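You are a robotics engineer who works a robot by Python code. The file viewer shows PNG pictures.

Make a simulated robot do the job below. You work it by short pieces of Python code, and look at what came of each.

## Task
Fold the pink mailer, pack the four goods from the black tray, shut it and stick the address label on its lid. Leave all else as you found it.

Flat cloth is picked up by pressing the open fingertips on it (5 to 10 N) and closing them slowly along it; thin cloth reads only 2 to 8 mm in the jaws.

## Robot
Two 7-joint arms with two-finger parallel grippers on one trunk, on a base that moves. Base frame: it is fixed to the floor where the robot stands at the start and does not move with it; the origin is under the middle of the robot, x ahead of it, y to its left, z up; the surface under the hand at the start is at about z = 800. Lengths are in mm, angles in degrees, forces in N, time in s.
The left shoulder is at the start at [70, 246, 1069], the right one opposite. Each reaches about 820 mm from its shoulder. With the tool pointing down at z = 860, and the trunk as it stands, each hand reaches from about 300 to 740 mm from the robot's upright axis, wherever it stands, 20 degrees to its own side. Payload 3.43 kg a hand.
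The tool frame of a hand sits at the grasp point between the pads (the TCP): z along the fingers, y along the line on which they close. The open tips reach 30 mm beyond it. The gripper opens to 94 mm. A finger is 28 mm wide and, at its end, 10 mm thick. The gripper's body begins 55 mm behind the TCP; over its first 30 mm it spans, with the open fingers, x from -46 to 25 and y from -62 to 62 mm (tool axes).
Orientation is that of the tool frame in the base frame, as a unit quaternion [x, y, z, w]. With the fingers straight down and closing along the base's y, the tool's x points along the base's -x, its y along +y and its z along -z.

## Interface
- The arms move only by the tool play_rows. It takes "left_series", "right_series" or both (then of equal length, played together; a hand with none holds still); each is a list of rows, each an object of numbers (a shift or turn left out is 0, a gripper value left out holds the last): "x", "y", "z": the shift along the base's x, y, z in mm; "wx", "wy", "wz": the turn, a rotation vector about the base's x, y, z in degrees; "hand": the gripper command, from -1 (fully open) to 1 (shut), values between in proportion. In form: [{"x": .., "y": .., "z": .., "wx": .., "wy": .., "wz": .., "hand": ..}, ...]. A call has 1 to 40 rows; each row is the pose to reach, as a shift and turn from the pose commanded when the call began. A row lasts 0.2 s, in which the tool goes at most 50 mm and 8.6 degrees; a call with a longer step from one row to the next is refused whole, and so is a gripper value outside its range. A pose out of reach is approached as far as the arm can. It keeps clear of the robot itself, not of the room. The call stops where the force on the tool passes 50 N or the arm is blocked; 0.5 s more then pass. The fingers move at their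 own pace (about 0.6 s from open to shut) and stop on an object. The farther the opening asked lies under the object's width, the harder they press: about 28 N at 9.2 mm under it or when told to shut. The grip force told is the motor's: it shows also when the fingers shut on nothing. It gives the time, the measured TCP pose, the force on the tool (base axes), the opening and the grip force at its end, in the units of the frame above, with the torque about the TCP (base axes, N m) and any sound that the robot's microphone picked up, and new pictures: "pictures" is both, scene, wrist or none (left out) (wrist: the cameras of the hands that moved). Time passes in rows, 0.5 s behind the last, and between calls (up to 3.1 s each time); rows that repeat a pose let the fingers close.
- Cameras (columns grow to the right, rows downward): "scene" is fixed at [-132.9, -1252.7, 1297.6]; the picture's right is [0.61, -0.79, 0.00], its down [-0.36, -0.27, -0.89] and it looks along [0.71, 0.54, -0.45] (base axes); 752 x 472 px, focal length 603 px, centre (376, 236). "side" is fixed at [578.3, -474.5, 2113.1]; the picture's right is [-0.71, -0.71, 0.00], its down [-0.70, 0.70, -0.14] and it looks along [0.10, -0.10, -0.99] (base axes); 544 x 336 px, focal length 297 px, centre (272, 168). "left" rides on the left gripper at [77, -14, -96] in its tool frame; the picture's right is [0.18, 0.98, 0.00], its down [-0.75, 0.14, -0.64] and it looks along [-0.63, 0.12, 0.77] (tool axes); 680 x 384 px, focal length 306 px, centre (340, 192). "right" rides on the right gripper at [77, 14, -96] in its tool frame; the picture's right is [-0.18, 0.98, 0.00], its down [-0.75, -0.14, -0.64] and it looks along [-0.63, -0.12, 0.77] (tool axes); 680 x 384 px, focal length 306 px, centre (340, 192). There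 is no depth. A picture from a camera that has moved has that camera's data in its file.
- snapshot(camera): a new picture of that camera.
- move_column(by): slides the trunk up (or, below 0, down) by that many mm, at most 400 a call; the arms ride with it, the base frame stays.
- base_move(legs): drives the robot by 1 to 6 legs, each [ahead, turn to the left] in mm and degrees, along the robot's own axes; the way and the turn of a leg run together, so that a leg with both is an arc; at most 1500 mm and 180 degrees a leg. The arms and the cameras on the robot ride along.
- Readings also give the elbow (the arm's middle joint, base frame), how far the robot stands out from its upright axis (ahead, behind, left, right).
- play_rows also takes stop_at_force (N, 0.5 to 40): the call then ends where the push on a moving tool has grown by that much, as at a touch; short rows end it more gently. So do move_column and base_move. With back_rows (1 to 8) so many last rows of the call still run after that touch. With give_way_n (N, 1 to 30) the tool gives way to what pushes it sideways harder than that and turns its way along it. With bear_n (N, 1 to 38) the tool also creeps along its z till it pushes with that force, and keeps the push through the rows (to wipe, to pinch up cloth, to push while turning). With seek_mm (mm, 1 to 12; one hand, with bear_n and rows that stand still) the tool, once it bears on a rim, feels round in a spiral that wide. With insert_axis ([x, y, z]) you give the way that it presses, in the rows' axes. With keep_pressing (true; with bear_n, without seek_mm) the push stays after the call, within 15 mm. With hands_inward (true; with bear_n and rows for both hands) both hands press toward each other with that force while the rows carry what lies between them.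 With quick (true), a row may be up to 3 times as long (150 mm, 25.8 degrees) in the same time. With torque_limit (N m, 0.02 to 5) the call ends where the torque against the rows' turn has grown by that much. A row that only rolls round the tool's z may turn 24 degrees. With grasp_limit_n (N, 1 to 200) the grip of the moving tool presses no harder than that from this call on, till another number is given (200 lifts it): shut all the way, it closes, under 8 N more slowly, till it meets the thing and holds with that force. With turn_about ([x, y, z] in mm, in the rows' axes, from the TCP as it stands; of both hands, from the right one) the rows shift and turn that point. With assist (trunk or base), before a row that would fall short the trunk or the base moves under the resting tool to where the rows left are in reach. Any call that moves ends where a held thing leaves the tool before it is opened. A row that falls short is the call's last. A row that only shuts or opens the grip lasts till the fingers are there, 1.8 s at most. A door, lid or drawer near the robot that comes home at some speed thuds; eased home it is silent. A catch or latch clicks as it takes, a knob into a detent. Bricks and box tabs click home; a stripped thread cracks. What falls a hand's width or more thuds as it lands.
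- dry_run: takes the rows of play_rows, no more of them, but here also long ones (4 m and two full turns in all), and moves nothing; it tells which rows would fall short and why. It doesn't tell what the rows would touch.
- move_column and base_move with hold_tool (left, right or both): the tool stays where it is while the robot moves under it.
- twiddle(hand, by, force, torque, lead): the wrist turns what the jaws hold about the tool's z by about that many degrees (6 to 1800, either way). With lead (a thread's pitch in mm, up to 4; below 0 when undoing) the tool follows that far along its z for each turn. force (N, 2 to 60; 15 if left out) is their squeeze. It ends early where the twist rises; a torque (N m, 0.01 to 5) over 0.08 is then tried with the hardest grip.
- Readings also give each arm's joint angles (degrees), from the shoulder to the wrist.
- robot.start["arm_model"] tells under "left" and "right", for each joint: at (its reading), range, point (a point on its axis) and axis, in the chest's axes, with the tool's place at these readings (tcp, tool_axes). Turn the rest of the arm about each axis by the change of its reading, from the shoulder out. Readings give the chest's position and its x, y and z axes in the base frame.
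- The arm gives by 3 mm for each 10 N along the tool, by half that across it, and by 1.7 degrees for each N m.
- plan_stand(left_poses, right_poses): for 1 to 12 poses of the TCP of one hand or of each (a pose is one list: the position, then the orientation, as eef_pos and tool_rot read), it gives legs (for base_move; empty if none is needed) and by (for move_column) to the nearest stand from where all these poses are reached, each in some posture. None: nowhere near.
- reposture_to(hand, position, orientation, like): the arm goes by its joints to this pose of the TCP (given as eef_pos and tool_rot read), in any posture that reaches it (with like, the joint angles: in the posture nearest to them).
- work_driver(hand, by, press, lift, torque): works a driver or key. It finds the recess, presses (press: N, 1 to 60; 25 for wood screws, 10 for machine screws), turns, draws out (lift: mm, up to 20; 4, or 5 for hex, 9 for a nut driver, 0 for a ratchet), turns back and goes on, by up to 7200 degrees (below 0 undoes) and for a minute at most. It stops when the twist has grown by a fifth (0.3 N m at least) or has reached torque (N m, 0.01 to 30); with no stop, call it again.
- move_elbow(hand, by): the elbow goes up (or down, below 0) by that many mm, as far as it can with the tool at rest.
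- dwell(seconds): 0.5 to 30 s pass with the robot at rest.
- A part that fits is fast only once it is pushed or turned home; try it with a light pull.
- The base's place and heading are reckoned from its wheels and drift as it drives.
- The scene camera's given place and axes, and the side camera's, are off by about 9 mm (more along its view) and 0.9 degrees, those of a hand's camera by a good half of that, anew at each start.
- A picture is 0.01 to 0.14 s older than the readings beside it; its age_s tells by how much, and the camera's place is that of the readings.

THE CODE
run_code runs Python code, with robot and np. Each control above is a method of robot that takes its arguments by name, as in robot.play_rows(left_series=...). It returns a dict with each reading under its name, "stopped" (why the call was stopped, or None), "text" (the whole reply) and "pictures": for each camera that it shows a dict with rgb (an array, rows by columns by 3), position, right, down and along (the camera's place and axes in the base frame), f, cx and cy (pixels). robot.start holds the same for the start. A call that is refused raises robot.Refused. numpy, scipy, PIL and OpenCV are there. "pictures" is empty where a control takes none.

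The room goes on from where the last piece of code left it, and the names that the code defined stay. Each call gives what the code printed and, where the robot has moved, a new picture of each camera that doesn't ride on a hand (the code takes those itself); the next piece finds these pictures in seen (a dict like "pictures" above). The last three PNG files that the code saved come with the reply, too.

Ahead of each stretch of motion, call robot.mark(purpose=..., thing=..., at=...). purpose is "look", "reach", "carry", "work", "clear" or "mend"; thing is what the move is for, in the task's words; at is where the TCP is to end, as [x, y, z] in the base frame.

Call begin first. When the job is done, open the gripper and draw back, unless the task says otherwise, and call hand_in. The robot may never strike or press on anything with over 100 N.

Request:
begin()

```text
The code runs in /workdir/runs/start0.
clock: 0.0
left_eef_pos: [517.9, -54.8, 1065.8]
left_tool_rot: [0.0, 1.0, 0.0, 0.0]
left_force: [1.0, -0.1, -0.2]
left_moment: [-0.04, -0.02, -0.01]
left_finger_gap: 93.9
left_finger_force: 0.0
left_joint angles: [142.5, -14.7, 37.3, 59.9, 18.0, -98.4, 69.9]
left_elbow: [257.7, 156.1, 1273.4]
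right_eef_pos: [366.3, -459.8, 1097.9]
right_tool_rot: [-0.001, 1.0, 0.001, 0.0]
right_force: [-0.4, 0.0, -0.5]
right_moment: [0.0, 0.01, 0.0]
right_finger_gap: 94.2
right_finger_force: 0.3
right_joint angles: [169.6, -10.3, -45.6, 105.9, 41.2, -88.8, -22.7]
right_elbow: [141.8, -217.4, 1348.3]
trunk travel left (down, up): [-649.0, 191.0]
robot x, y, heading: [-2.4, 1.3, 0.2]
stands out: [574.0, 272.0, 313.0, 521.0]
chest position: [-0.1, -1.1, 1069.6]
chest axes: [[1.0, 0.0, -0.0001], [0.0, 1.0, 0.0002], [0.0001, -0.0002, 1.0]]
at 0 s; pictures: scene, side
```

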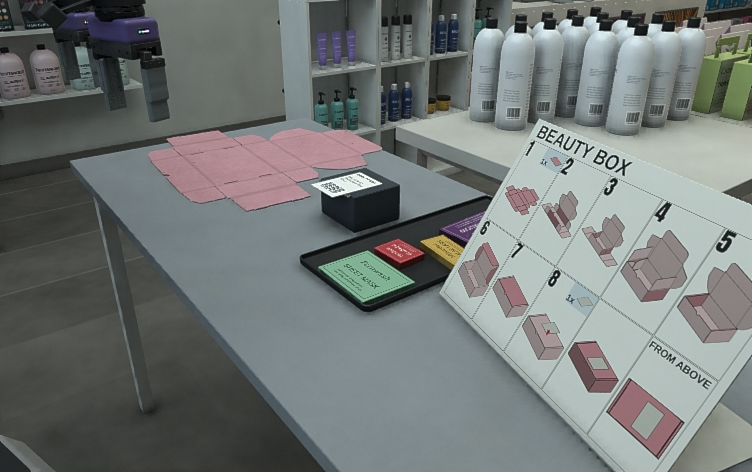

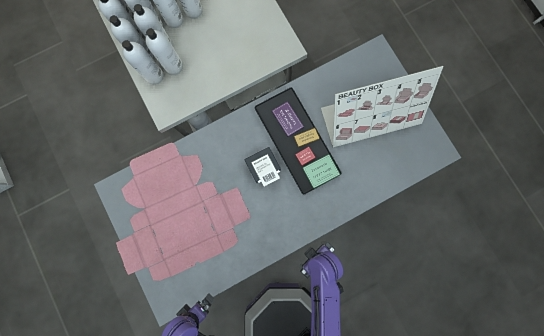

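```python
from PIL import Image
import cv2, json
print(robot.start.keys())
print(robot.start['text'] if 'text' in robot.start else '')
print(json.dumps(robot.start['arm_model'],default=lambda o: np.array(o).tolist()))
P={}
for c in ['scene','side','left','right']:
    r=robot.snapshot(camera=c)
    P[c]=r['pictures'][c]
    print(c,{k:v for k,v in P[c].items() if k!='rgb'})
def save(name,img,box=None,s=1):
    im=Image.fromarray(np.asarray(img).astype(np.uint8))
    if box: im=im.crop(box)
    if s!=1: im=im.resize((int(im.width*s),int(im.height*s)),Image.LANCZOS)
    im.save(name)
save('a.png',P['scene']['rgb'],(430,110,752,472),4)
save('b.png',P['left']['rgb'],None,2)
save('c.png',P['right']['rgb'],None,2)
```

```text
dict_keys(['stopped', 'text', 'clock', 'left_eef_pos', 'left_tool_rot', 'left_force', 'left_moment', 'left_finger_gap', 'left_finger_force', 'left_joint angles', 'left_elbow', 'right_eef_pos', 'right_tool_rot', 'right_force', 'right_moment', 'right_finger_gap', 'right_finger_force', 'right_joint angles', 'right_elbow', 'trunk travel left (down, up)', 'robot x, y, heading', 'stands out', 'chest position', 'chest axes', 'pictures', 'arm_model'])
clock: 0.0
left_eef_pos: [517.9, -54.8, 1065.8]
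left_tool_rot: [0.0, 1.0, 0.0, 0.0]
left_force: [1.0, -0.1, -0.2]
left_moment: [-0.04, -0.02, -0.01]
left_finger_gap: 93.9
left_finger_force: 0.0
left_joint angles: [142.5, -14.7, 37.3, 59.9, 18.0, -98.4, 69.9]
left_elbow: [257.7, 156.1, 1273.4]
right_eef_pos: [366.3, -459.8, 1097.9]
right_tool_rot: [-0.001, 1.0, 0.001, 0.0]
right_force: [-0.4, 0.0, -0.5]
right_moment: [0.0, 0.01, 0.0]
right_finger_gap: 94.2
right_finger_force: 0.3
right_joint angles: [169.6, -10.3, -45.6, 105.9, 41.2, -88.8, -22.7]
right_elbow: [141.8, -217.4, 1348.3]
trunk travel left (down, up): [-649.0, 191.0]
robot x, y, heading: [-2.4, 1.3, 0.2]
stands out: [574.0, 272.0, 313.0, 521.0]
chest position: [-0.1, -1.1, 1069.6]
chest axes: [[1.0, 0.0, -0.0001], [0.0, 1.0, 0.0002], [0.0001, -0.0002, 1.0]]
{"left": {"at": [142.51, -14.74, 37.25, 59.89, 17.97, -98.42, 69.92], "range": [[-66.0, 170.0], [-23.0, 147.0], [-147.0, 147.0], [2.0, 144.0], [-164.0, 164.0], [-164.0, 164.0], [-172.0, 172.0]], "point": [[69.9, 177.2, 0.1], [69.9, 246.4, 0.0], [121.0, 224.4, 66.7], [256.2, 155.5, 204.3], [344.7, 89.8, 218.0], [517.7, -54.4, 186.3], [517.7, -54.4, 131.3]], "axis": [[0.0, -1.0, 0.0002], [-0.7935, 0.0001, 0.6085], [-0.5885, 0.2543, -0.7675], [0.6036, 0.7698, -0.2078], [-0.7606, 0.634, 0.1396], [-0.8136, -0.2972, 0.4997], [-0.0007, 0.0003, 1.0]], "slides": [false, false, false, false, false, false, false], "tcp": [517.8, -54.5, -3.7], "tool_axes": [[-1.0, -0.0001, -0.0007], [-0.0001, 1.0, -0.0003], [0.0007, -0.0003, -1.0]]}, "right": {"at": [169.6, -10.26, -45.62, 105.87, 41.22, -88.81, -22.69], "range": [[-66.0, 170.0], [-23.0, 147.0], [-147.0, 147.0], [2.0, 144.0], [-164.0, 164.0], [-164.0, 164.0], [-172.0, 172.0]], "point": [[69.9, -176.9, 0.1], [69.9, -246.1, 0.1], [85.3, -230.6, 84.2], [142.4, -215.4,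 280.3], [221.2, -293.6, 279.5], [365.6, -458.6, 219.1], [365.7, -458.6, 164.1]], "axis": [[0.0, -1.0, 0.0002], [0.9836, 0.0, -0.1804], [0.1775, 0.1782, 0.9678], [0.6806, 0.6881, -0.2515], [0.6352, -0.7253, -0.2654], [-0.3339, -0.7991, -0.5], [0.0002, -0.0003, -1.0]], "slides": [false, false, false, false, false, false, false], "tcp": [365.7, -458.6, 29.1], "tool_axes": [[-1.0, -0.0001, -0.0002], [-0.0001, 1.0, -0.0003], [0.0002, -0.0003, -1.0]]}}
scene {'position': array([ -132.9, -1252.7,  1297.6]), 'right': array([ 0.6071, -0.7946,  0.    ]), 'down': array([-0.3554, -0.2715, -0.8944]), 'along': array([ 0.7107,  0.543 , -0.4472]), 'f': 603.1, 'cx': 376.0, 'cy': 236.0, 'age_s': 0.042}
side {'position': array([ 578.3, -474.5, 2113.1]), 'right': array([-0.706 , -0.7083,  0.    ]), 'down': array([-0.7015,  0.6992, -0.138 ]), 'along': array([ 0.0978, -0.0974, -0.9904]), 'f': 297.2, 'cx': 272.0, 'cy': 168.0, 'age_s': 0.028}
left {'position': array([ 442.1,  -70.7, 1161.6]), 'right': array([-0.184 ,  0.9829, -0.001 ]), 'down': array([0.7529, 0.1416, 0.6428]), 'along': array([ 0.632 ,  0.1175, -0.766 ]), 'f': 306.2, 'cx': 340.0, 'cy': 192.0, 'age_s': 0.035}
right {'position': array([ 290. , -445.1, 1193.7]), 'right': array([1.856e-01, 9.826e-01, 5.000e-04]), 'down': array([ 0.7537, -0.1427,  0.6415]), 'along': array([ 0.6304, -0.1187, -0.7671]), 'f': 306.2, 'cx': 340.0, 'cy': 192.0, 'age_s': 0.036}
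at 0 s; pictures: a.png, b.png, c.png
```

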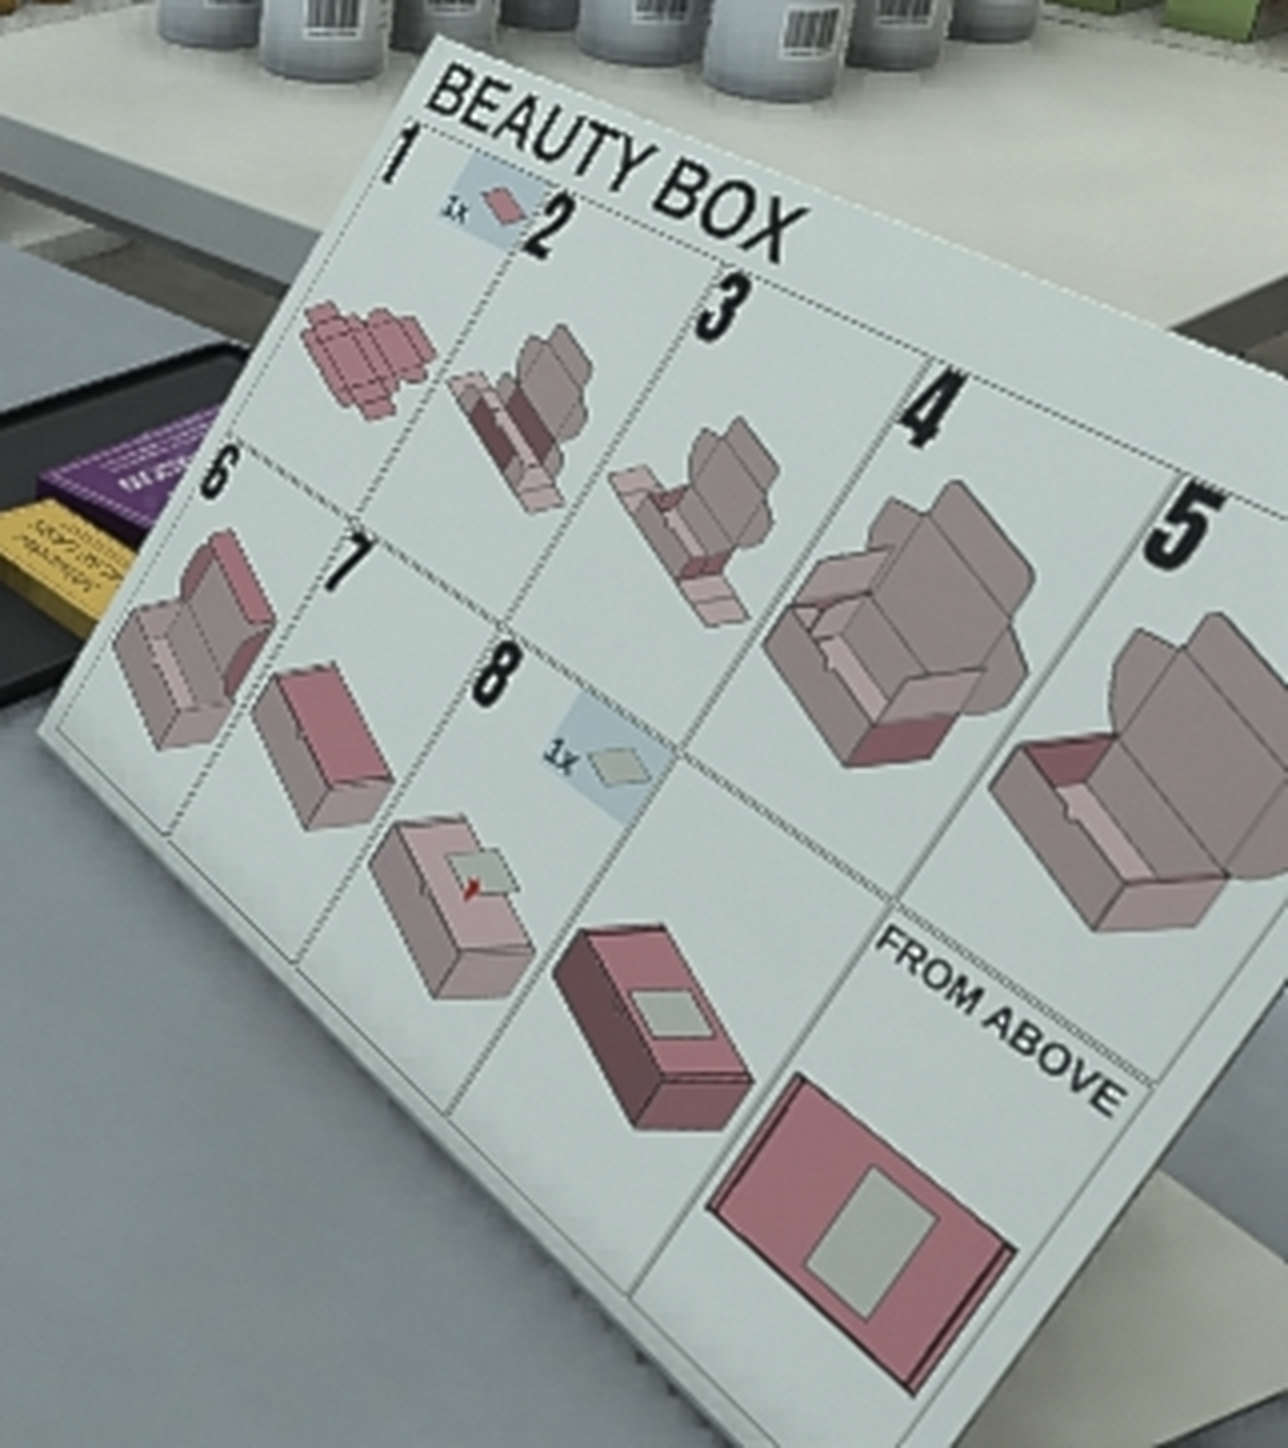

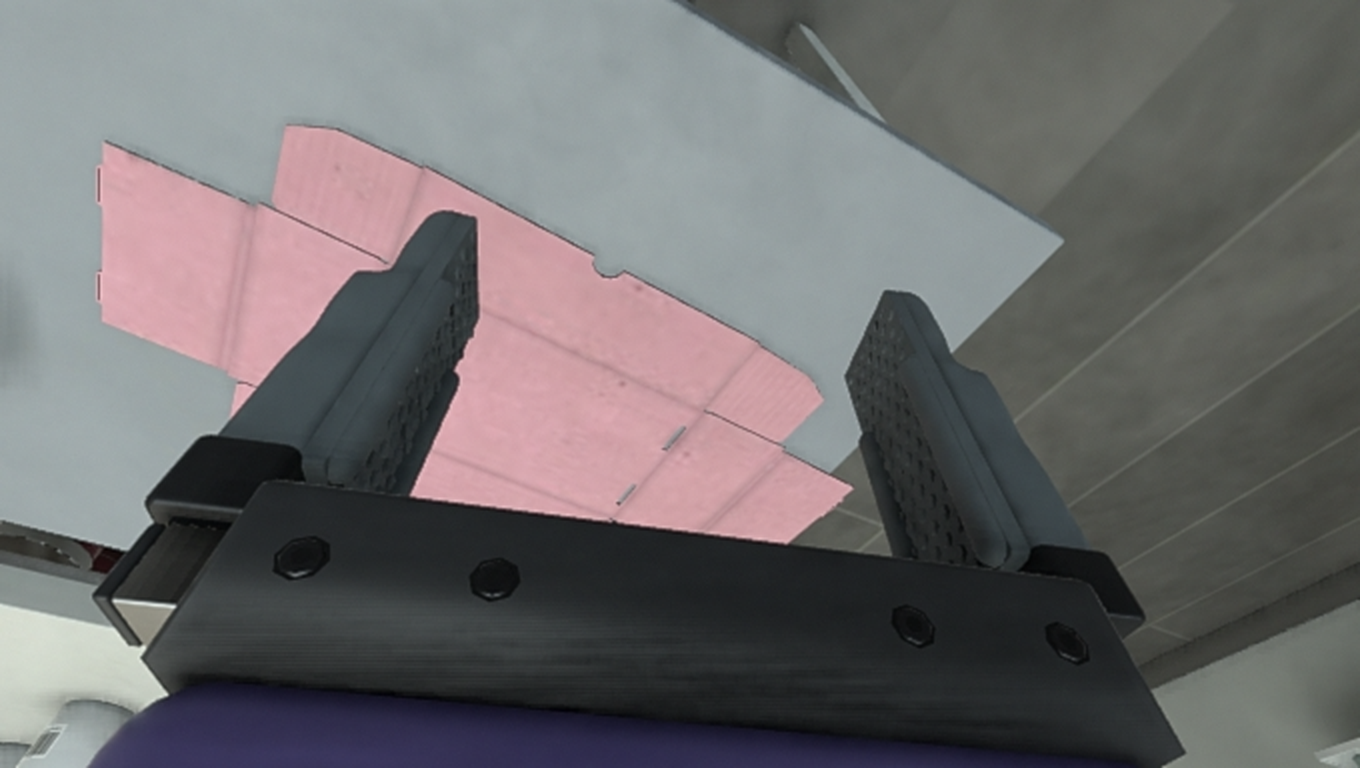

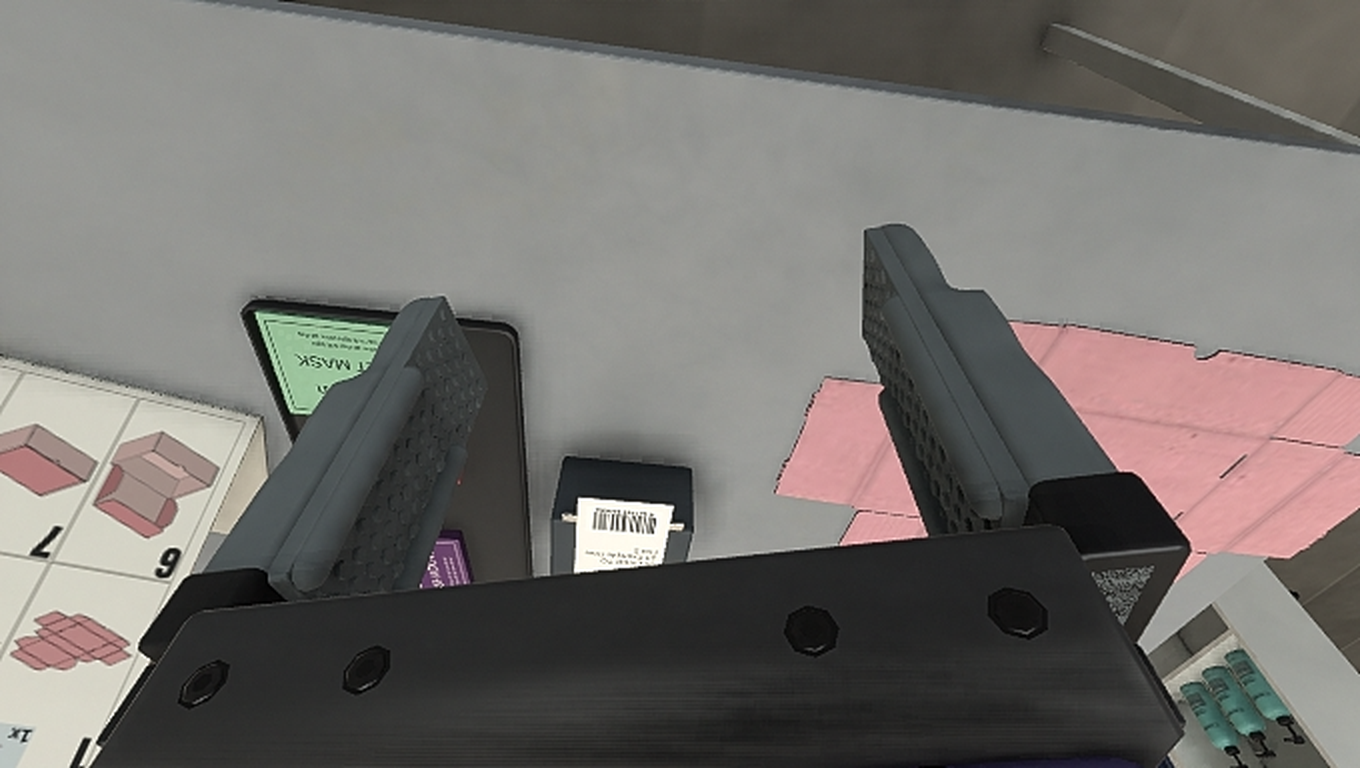

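```python
def proj(cam,p):
    p=np.asarray(p,float); d=p-np.asarray(cam['position'])
    z=d@np.asarray(cam['along'])
    return np.stack([cam['cx']+cam['f']*(d@np.asarray(cam['right']))/z, cam['cy']+cam['f']*(d@np.asarray(cam['down']))/z],-1)
def ray(cam,u,v):
    d=np.asarray(cam['along'])+(u-cam['cx'])/cam['f']*np.asarray(cam['right'])+(v-cam['cy'])/cam['f']*np.asarray(cam['down'])
    return d/np.linalg.norm(d)
def onz(cam,u,v,z):
    d=ray(cam,u,v); o=np.asarray(cam['position']); return o+d*(z-o[2])/d[2]
def ortho(cam,x0,x1,y0,y1,z,s=2,grid=50):
    # image: up = +x, left = +y
    H=int((x1-x0)*s);W=int((y1-y0)*s)
    xs=x1-(np.arange(H)+.5)/s; ys=y1-(np.arange(W)+.5)/s
    X,Y=np.meshgrid(xs,ys,indexing='ij')
    uv=proj(cam,np.stack([X,Y,np.full_like(X,z)],-1)).astype(np.float32)
    im=cv2.remap(np.ascontiguousarray(cam['rgb']),uv[...,0]-0.5,uv[...,1]-0.5,cv2.INTER_CUBIC)
    if grid:
        for x in np.arange(np.ceil(x0/grid)*grid,x1,grid):
            r=int((x1-x)*s); cv2.line(im,(0,r),(12,r),(255,255,0),1); cv2.putText(im,str(int(x)),(14,r+4),0,0.4,(255,255,0),1)
            for y in np.arange(np.ceil(y0/grid)*grid,y1,grid):
                c=int((y1-y)*s); cv2.drawMarker(im,(c,r),(0,0,255),cv2.MARKER_CROSS,6,1)
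        for y in np.arange(np.ceil(y0/grid)*grid,y1,grid):
            c=int((y1-y)*s); cv2.putText(im,str(int(y)),(c-12,12),0,0.4,(255,255,0),1)
    return im
save('a.png',ortho(P['side'],150,1250,-1250,350,800,1,100))
save('b.png',ortho(P['scene'],300,1100,-800,300,800,1.3,100))
save('c.png',ortho(P['left'],300,1100,-500,300,800,1.5,100))
```

```text
at 0 s; pictures: a.png, b.png, c.png
```

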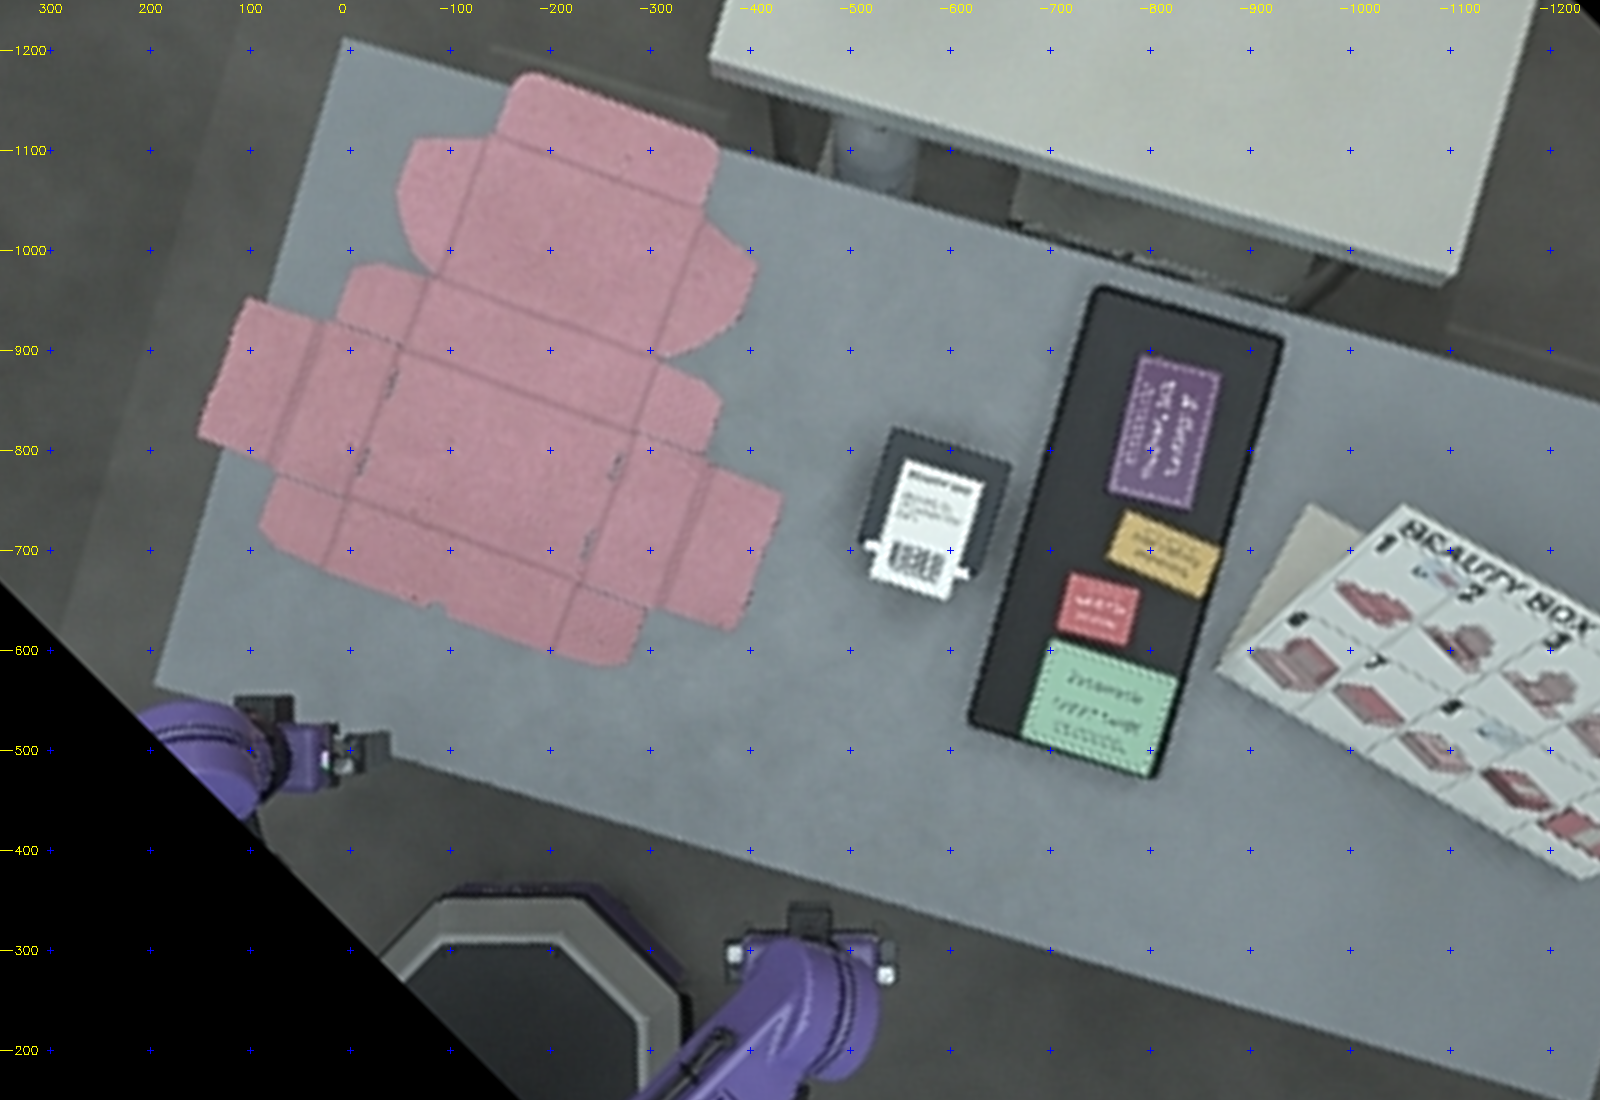

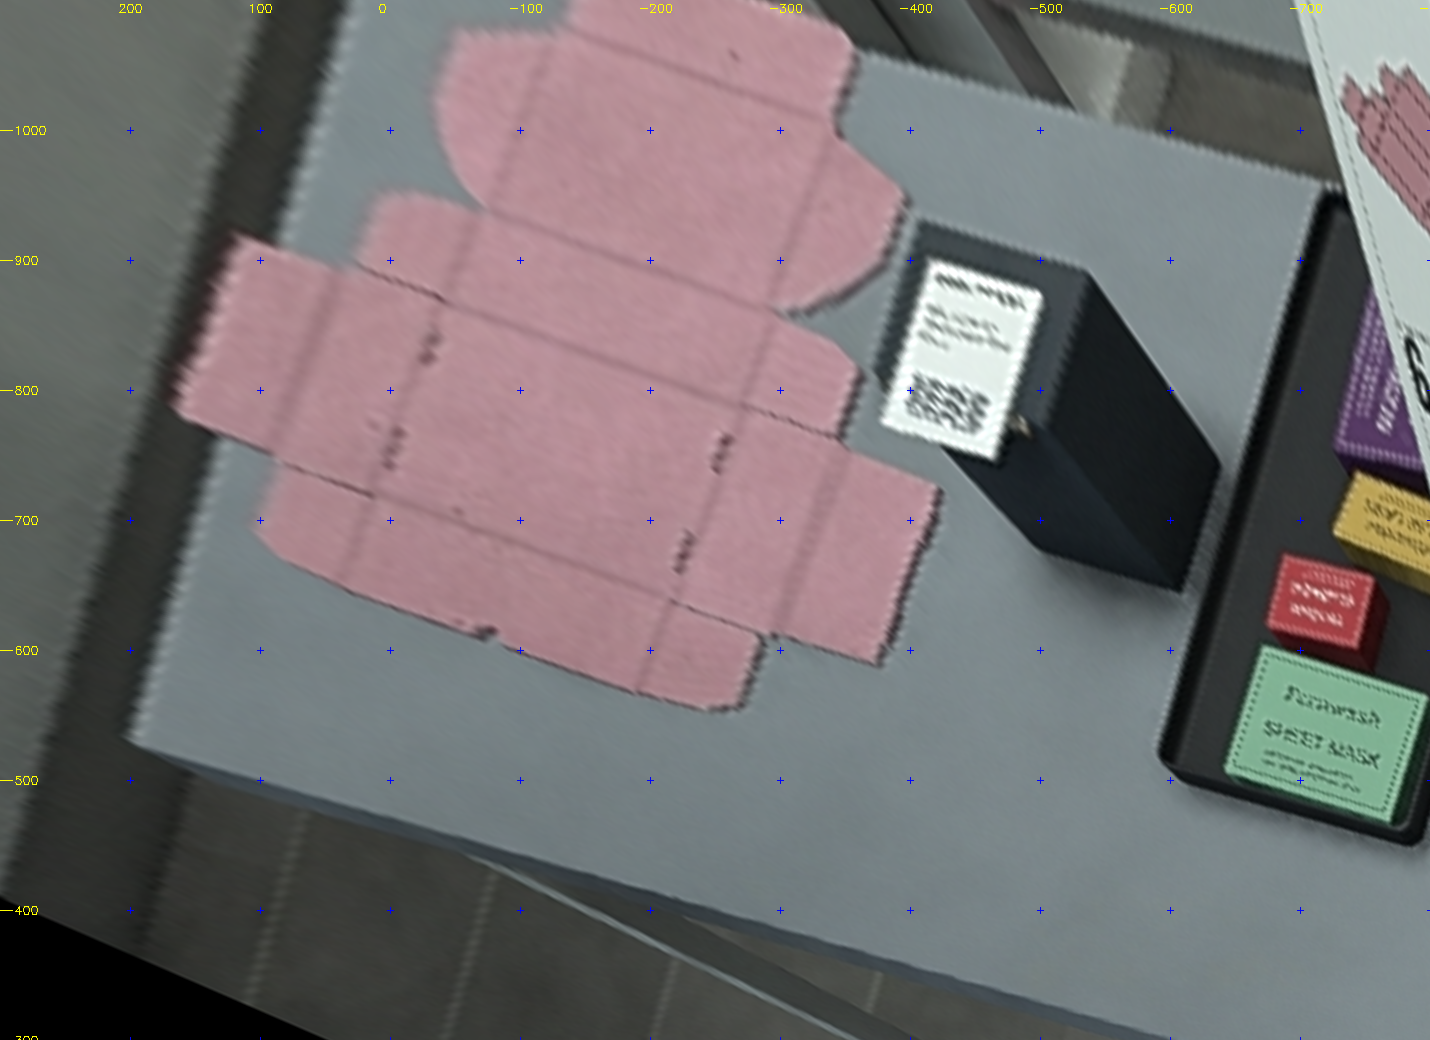

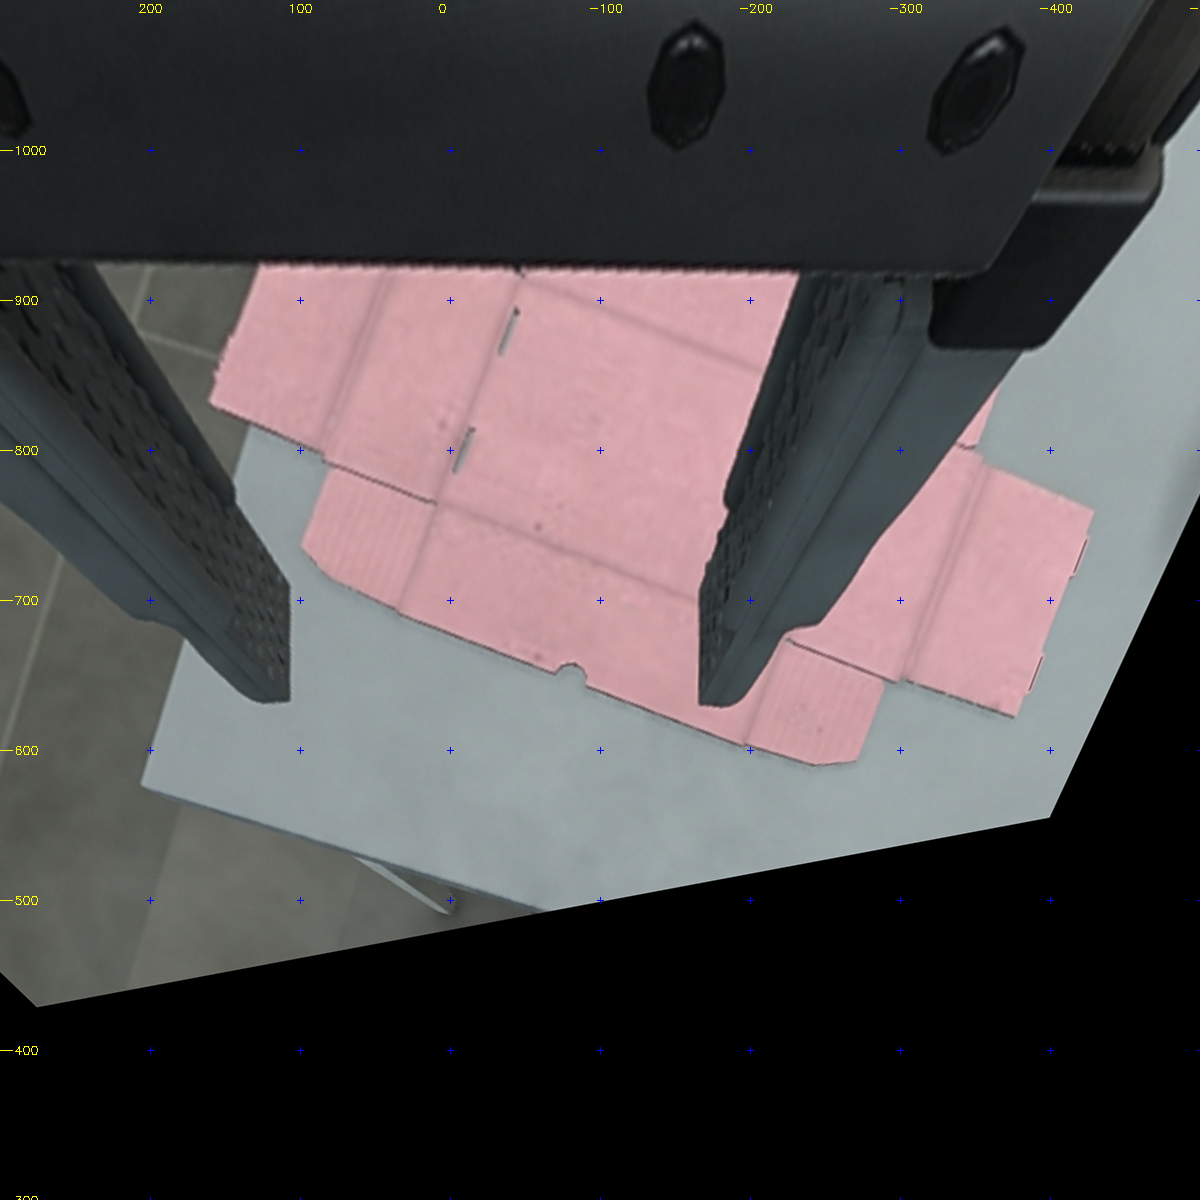

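```python
def zoom(cam,box,s,name,step=10,marks=None):
    im=Image.fromarray(np.asarray(cam['rgb'] if isinstance(cam,dict) else cam).astype(np.uint8)).crop(box)
    im=np.array(im.resize((im.width*s,im.height*s),Image.BICUBIC))
    for u in range((box[0]//step+1)*step,box[2],step):
        c=int((u-box[0])*s); cv2.line(im,(c,0),(c,6),(255,255,0),1)
        if u%(2*step)==0: cv2.putText(im,str(u),(c-12,18),0,0.4,(255,255,0),1)
    for v in range((box[1]//step+1)*step,box[3],step):
        c=int((v-box[1])*s); cv2.line(im,(0,c),(6,c),(255,255,0),1)
        if v%(2*step)==0: cv2.putText(im,str(v),(8,c+4),0,0.4,(255,255,0),1)
    if marks is not None:
        for m in marks: cv2.drawMarker(im,(int((m[0]-box[0])*s),int((m[1]-box[1])*s)),(0,255,0),cv2.MARKER_CROSS,9,1)
    Image.fromarray(im).save(name)
zoom(P['scene'],(130,110,420,240),5,'a.png')
zoom(P['scene'],(290,160,510,320),6,'b.png')
zoom(P['side'],(80,70,360,330),5,'c.png')
```

```text
at 0 s; pictures: a.png, b.png, c.png
```

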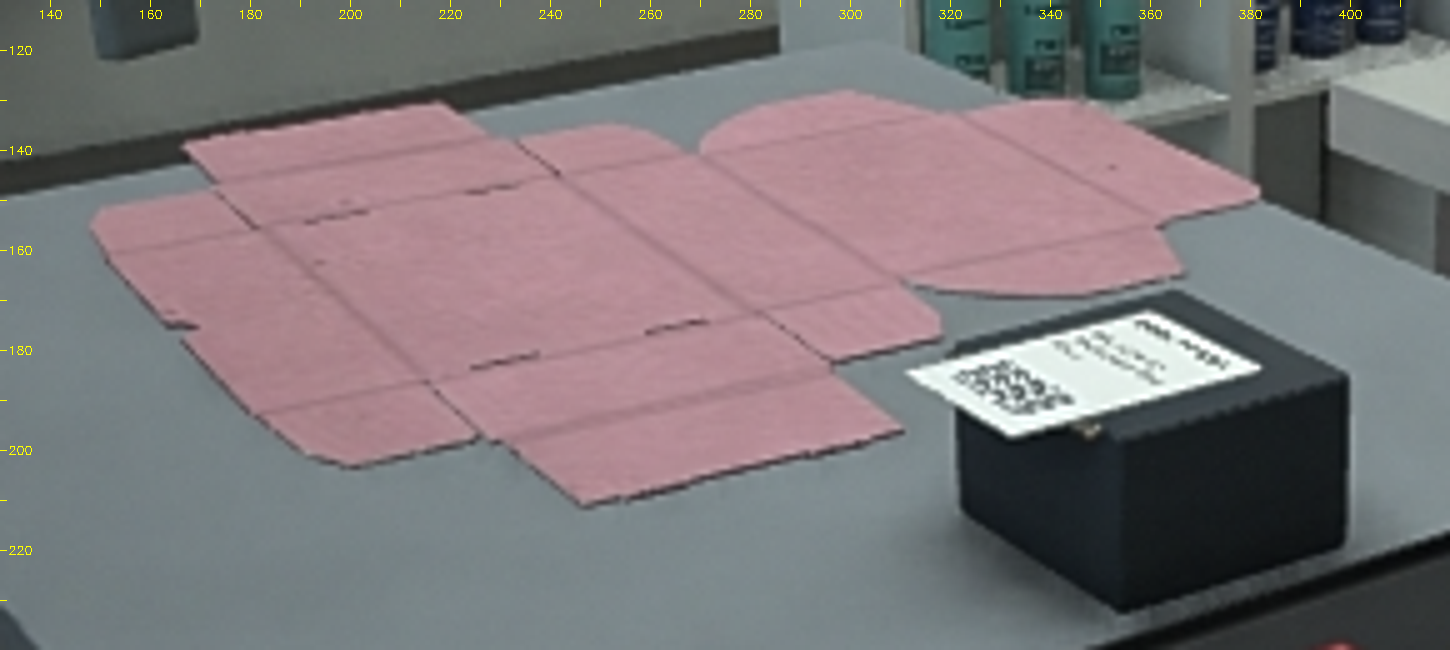

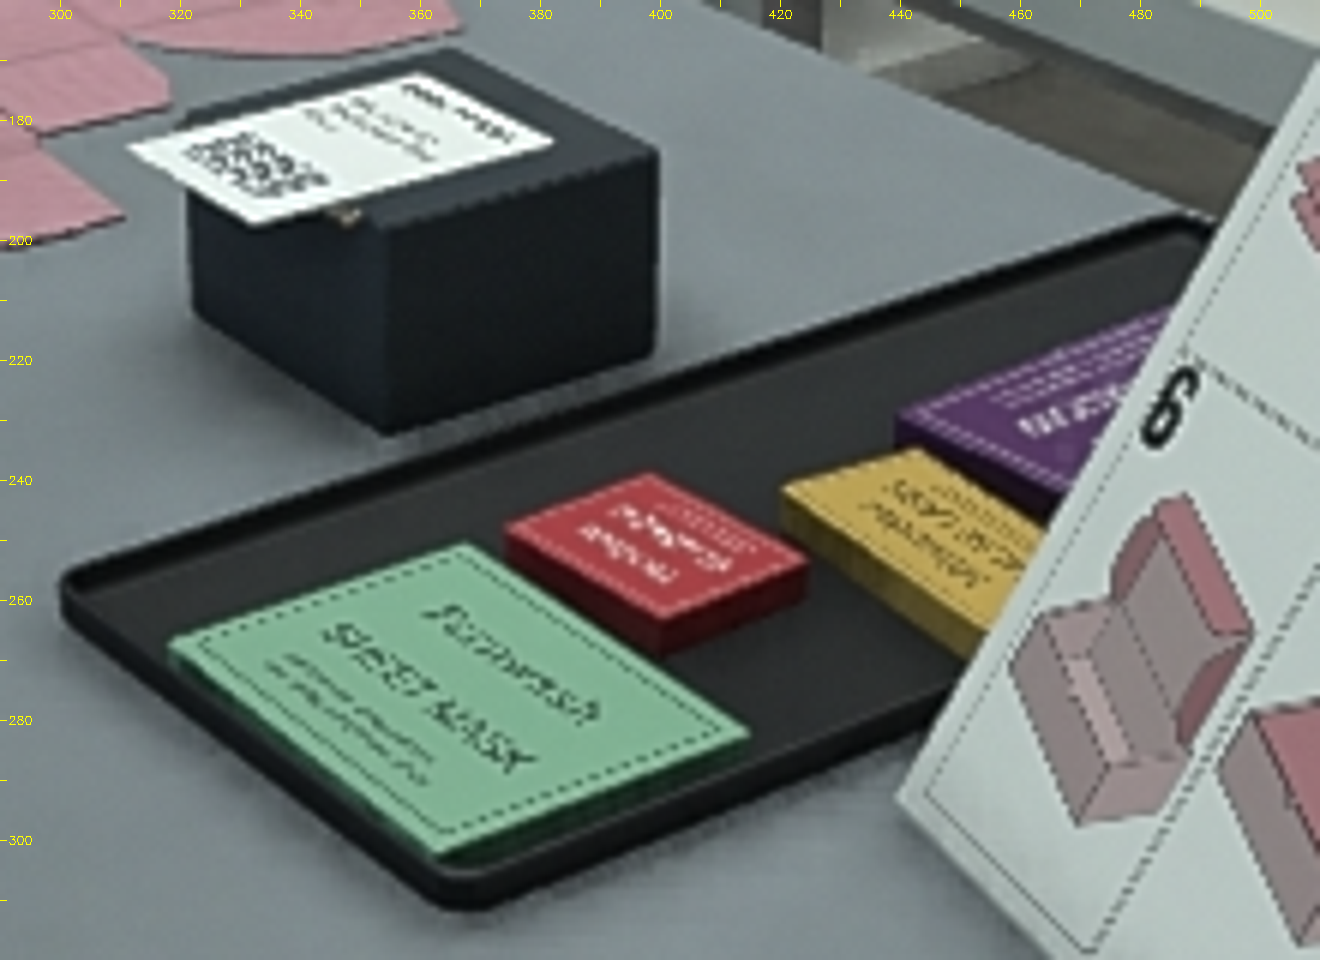

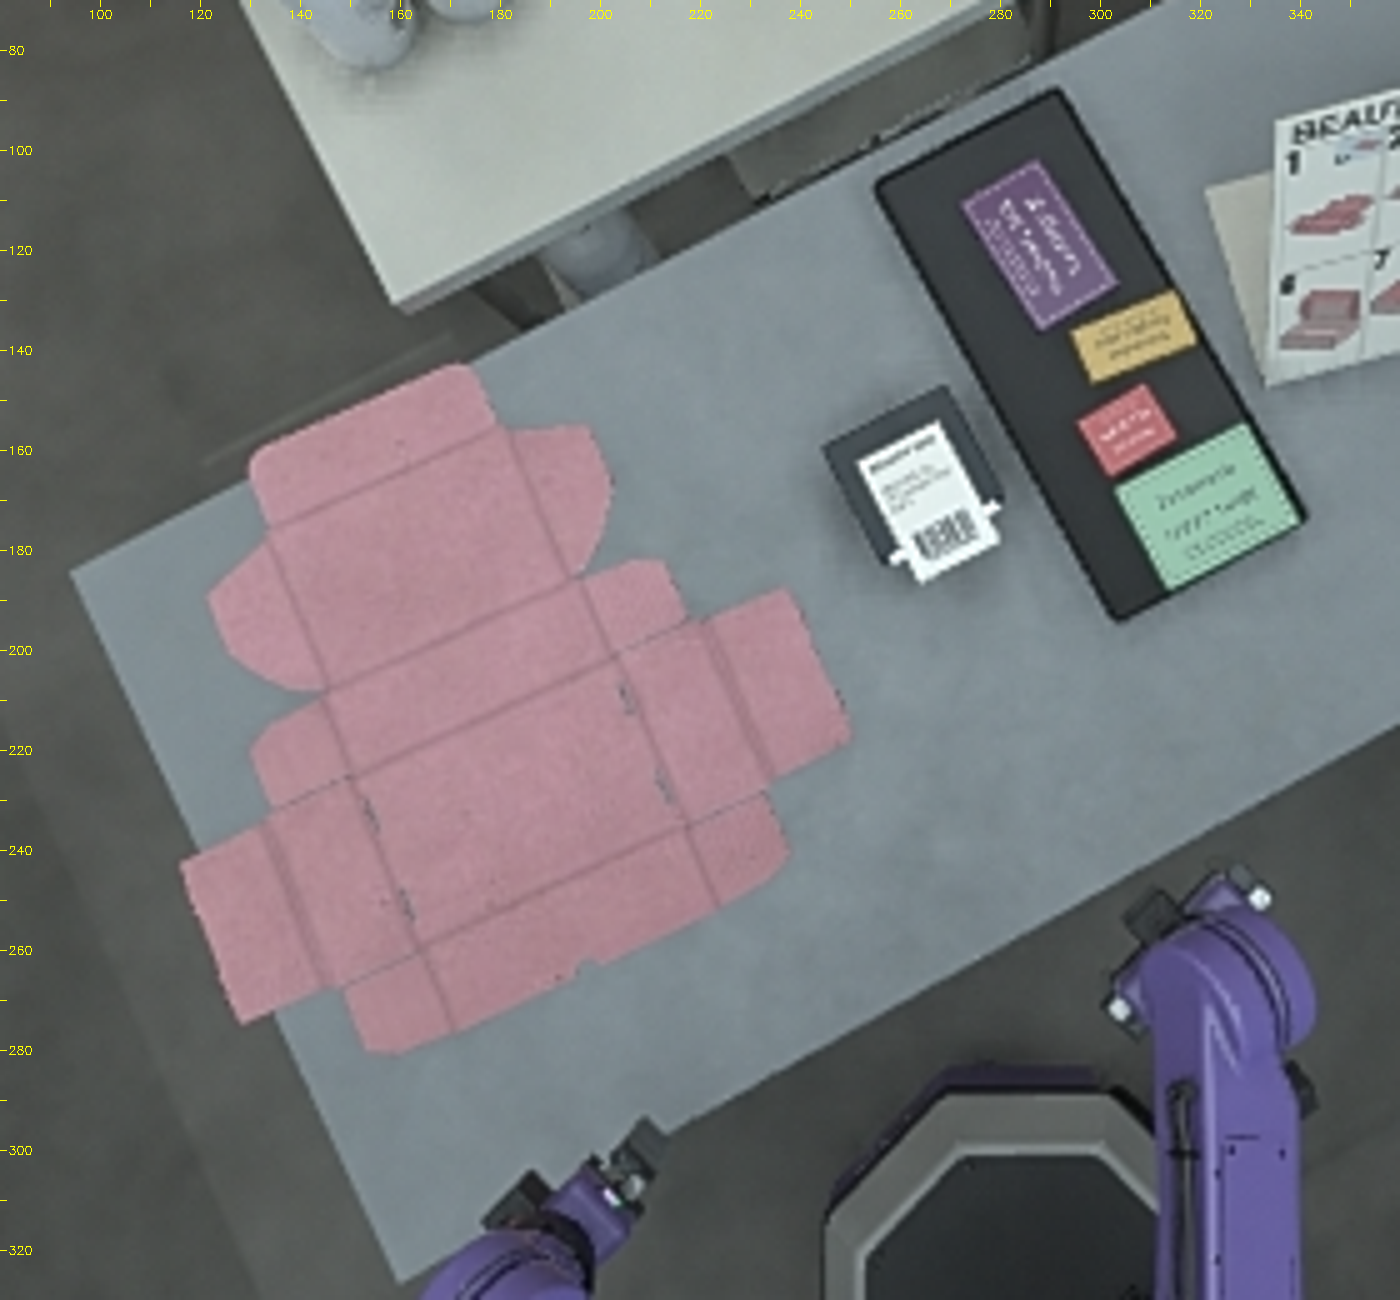

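```python
zoom(P['left'],(30,50,260,220),6,'a.png')
zoom(P['left'],(200,100,450,290),6,'b.png')
zoom(P['right'],(370,140,680,300),5,'c.png')
```

```text
at 0 s; pictures: a.png, b.png, c.png
```

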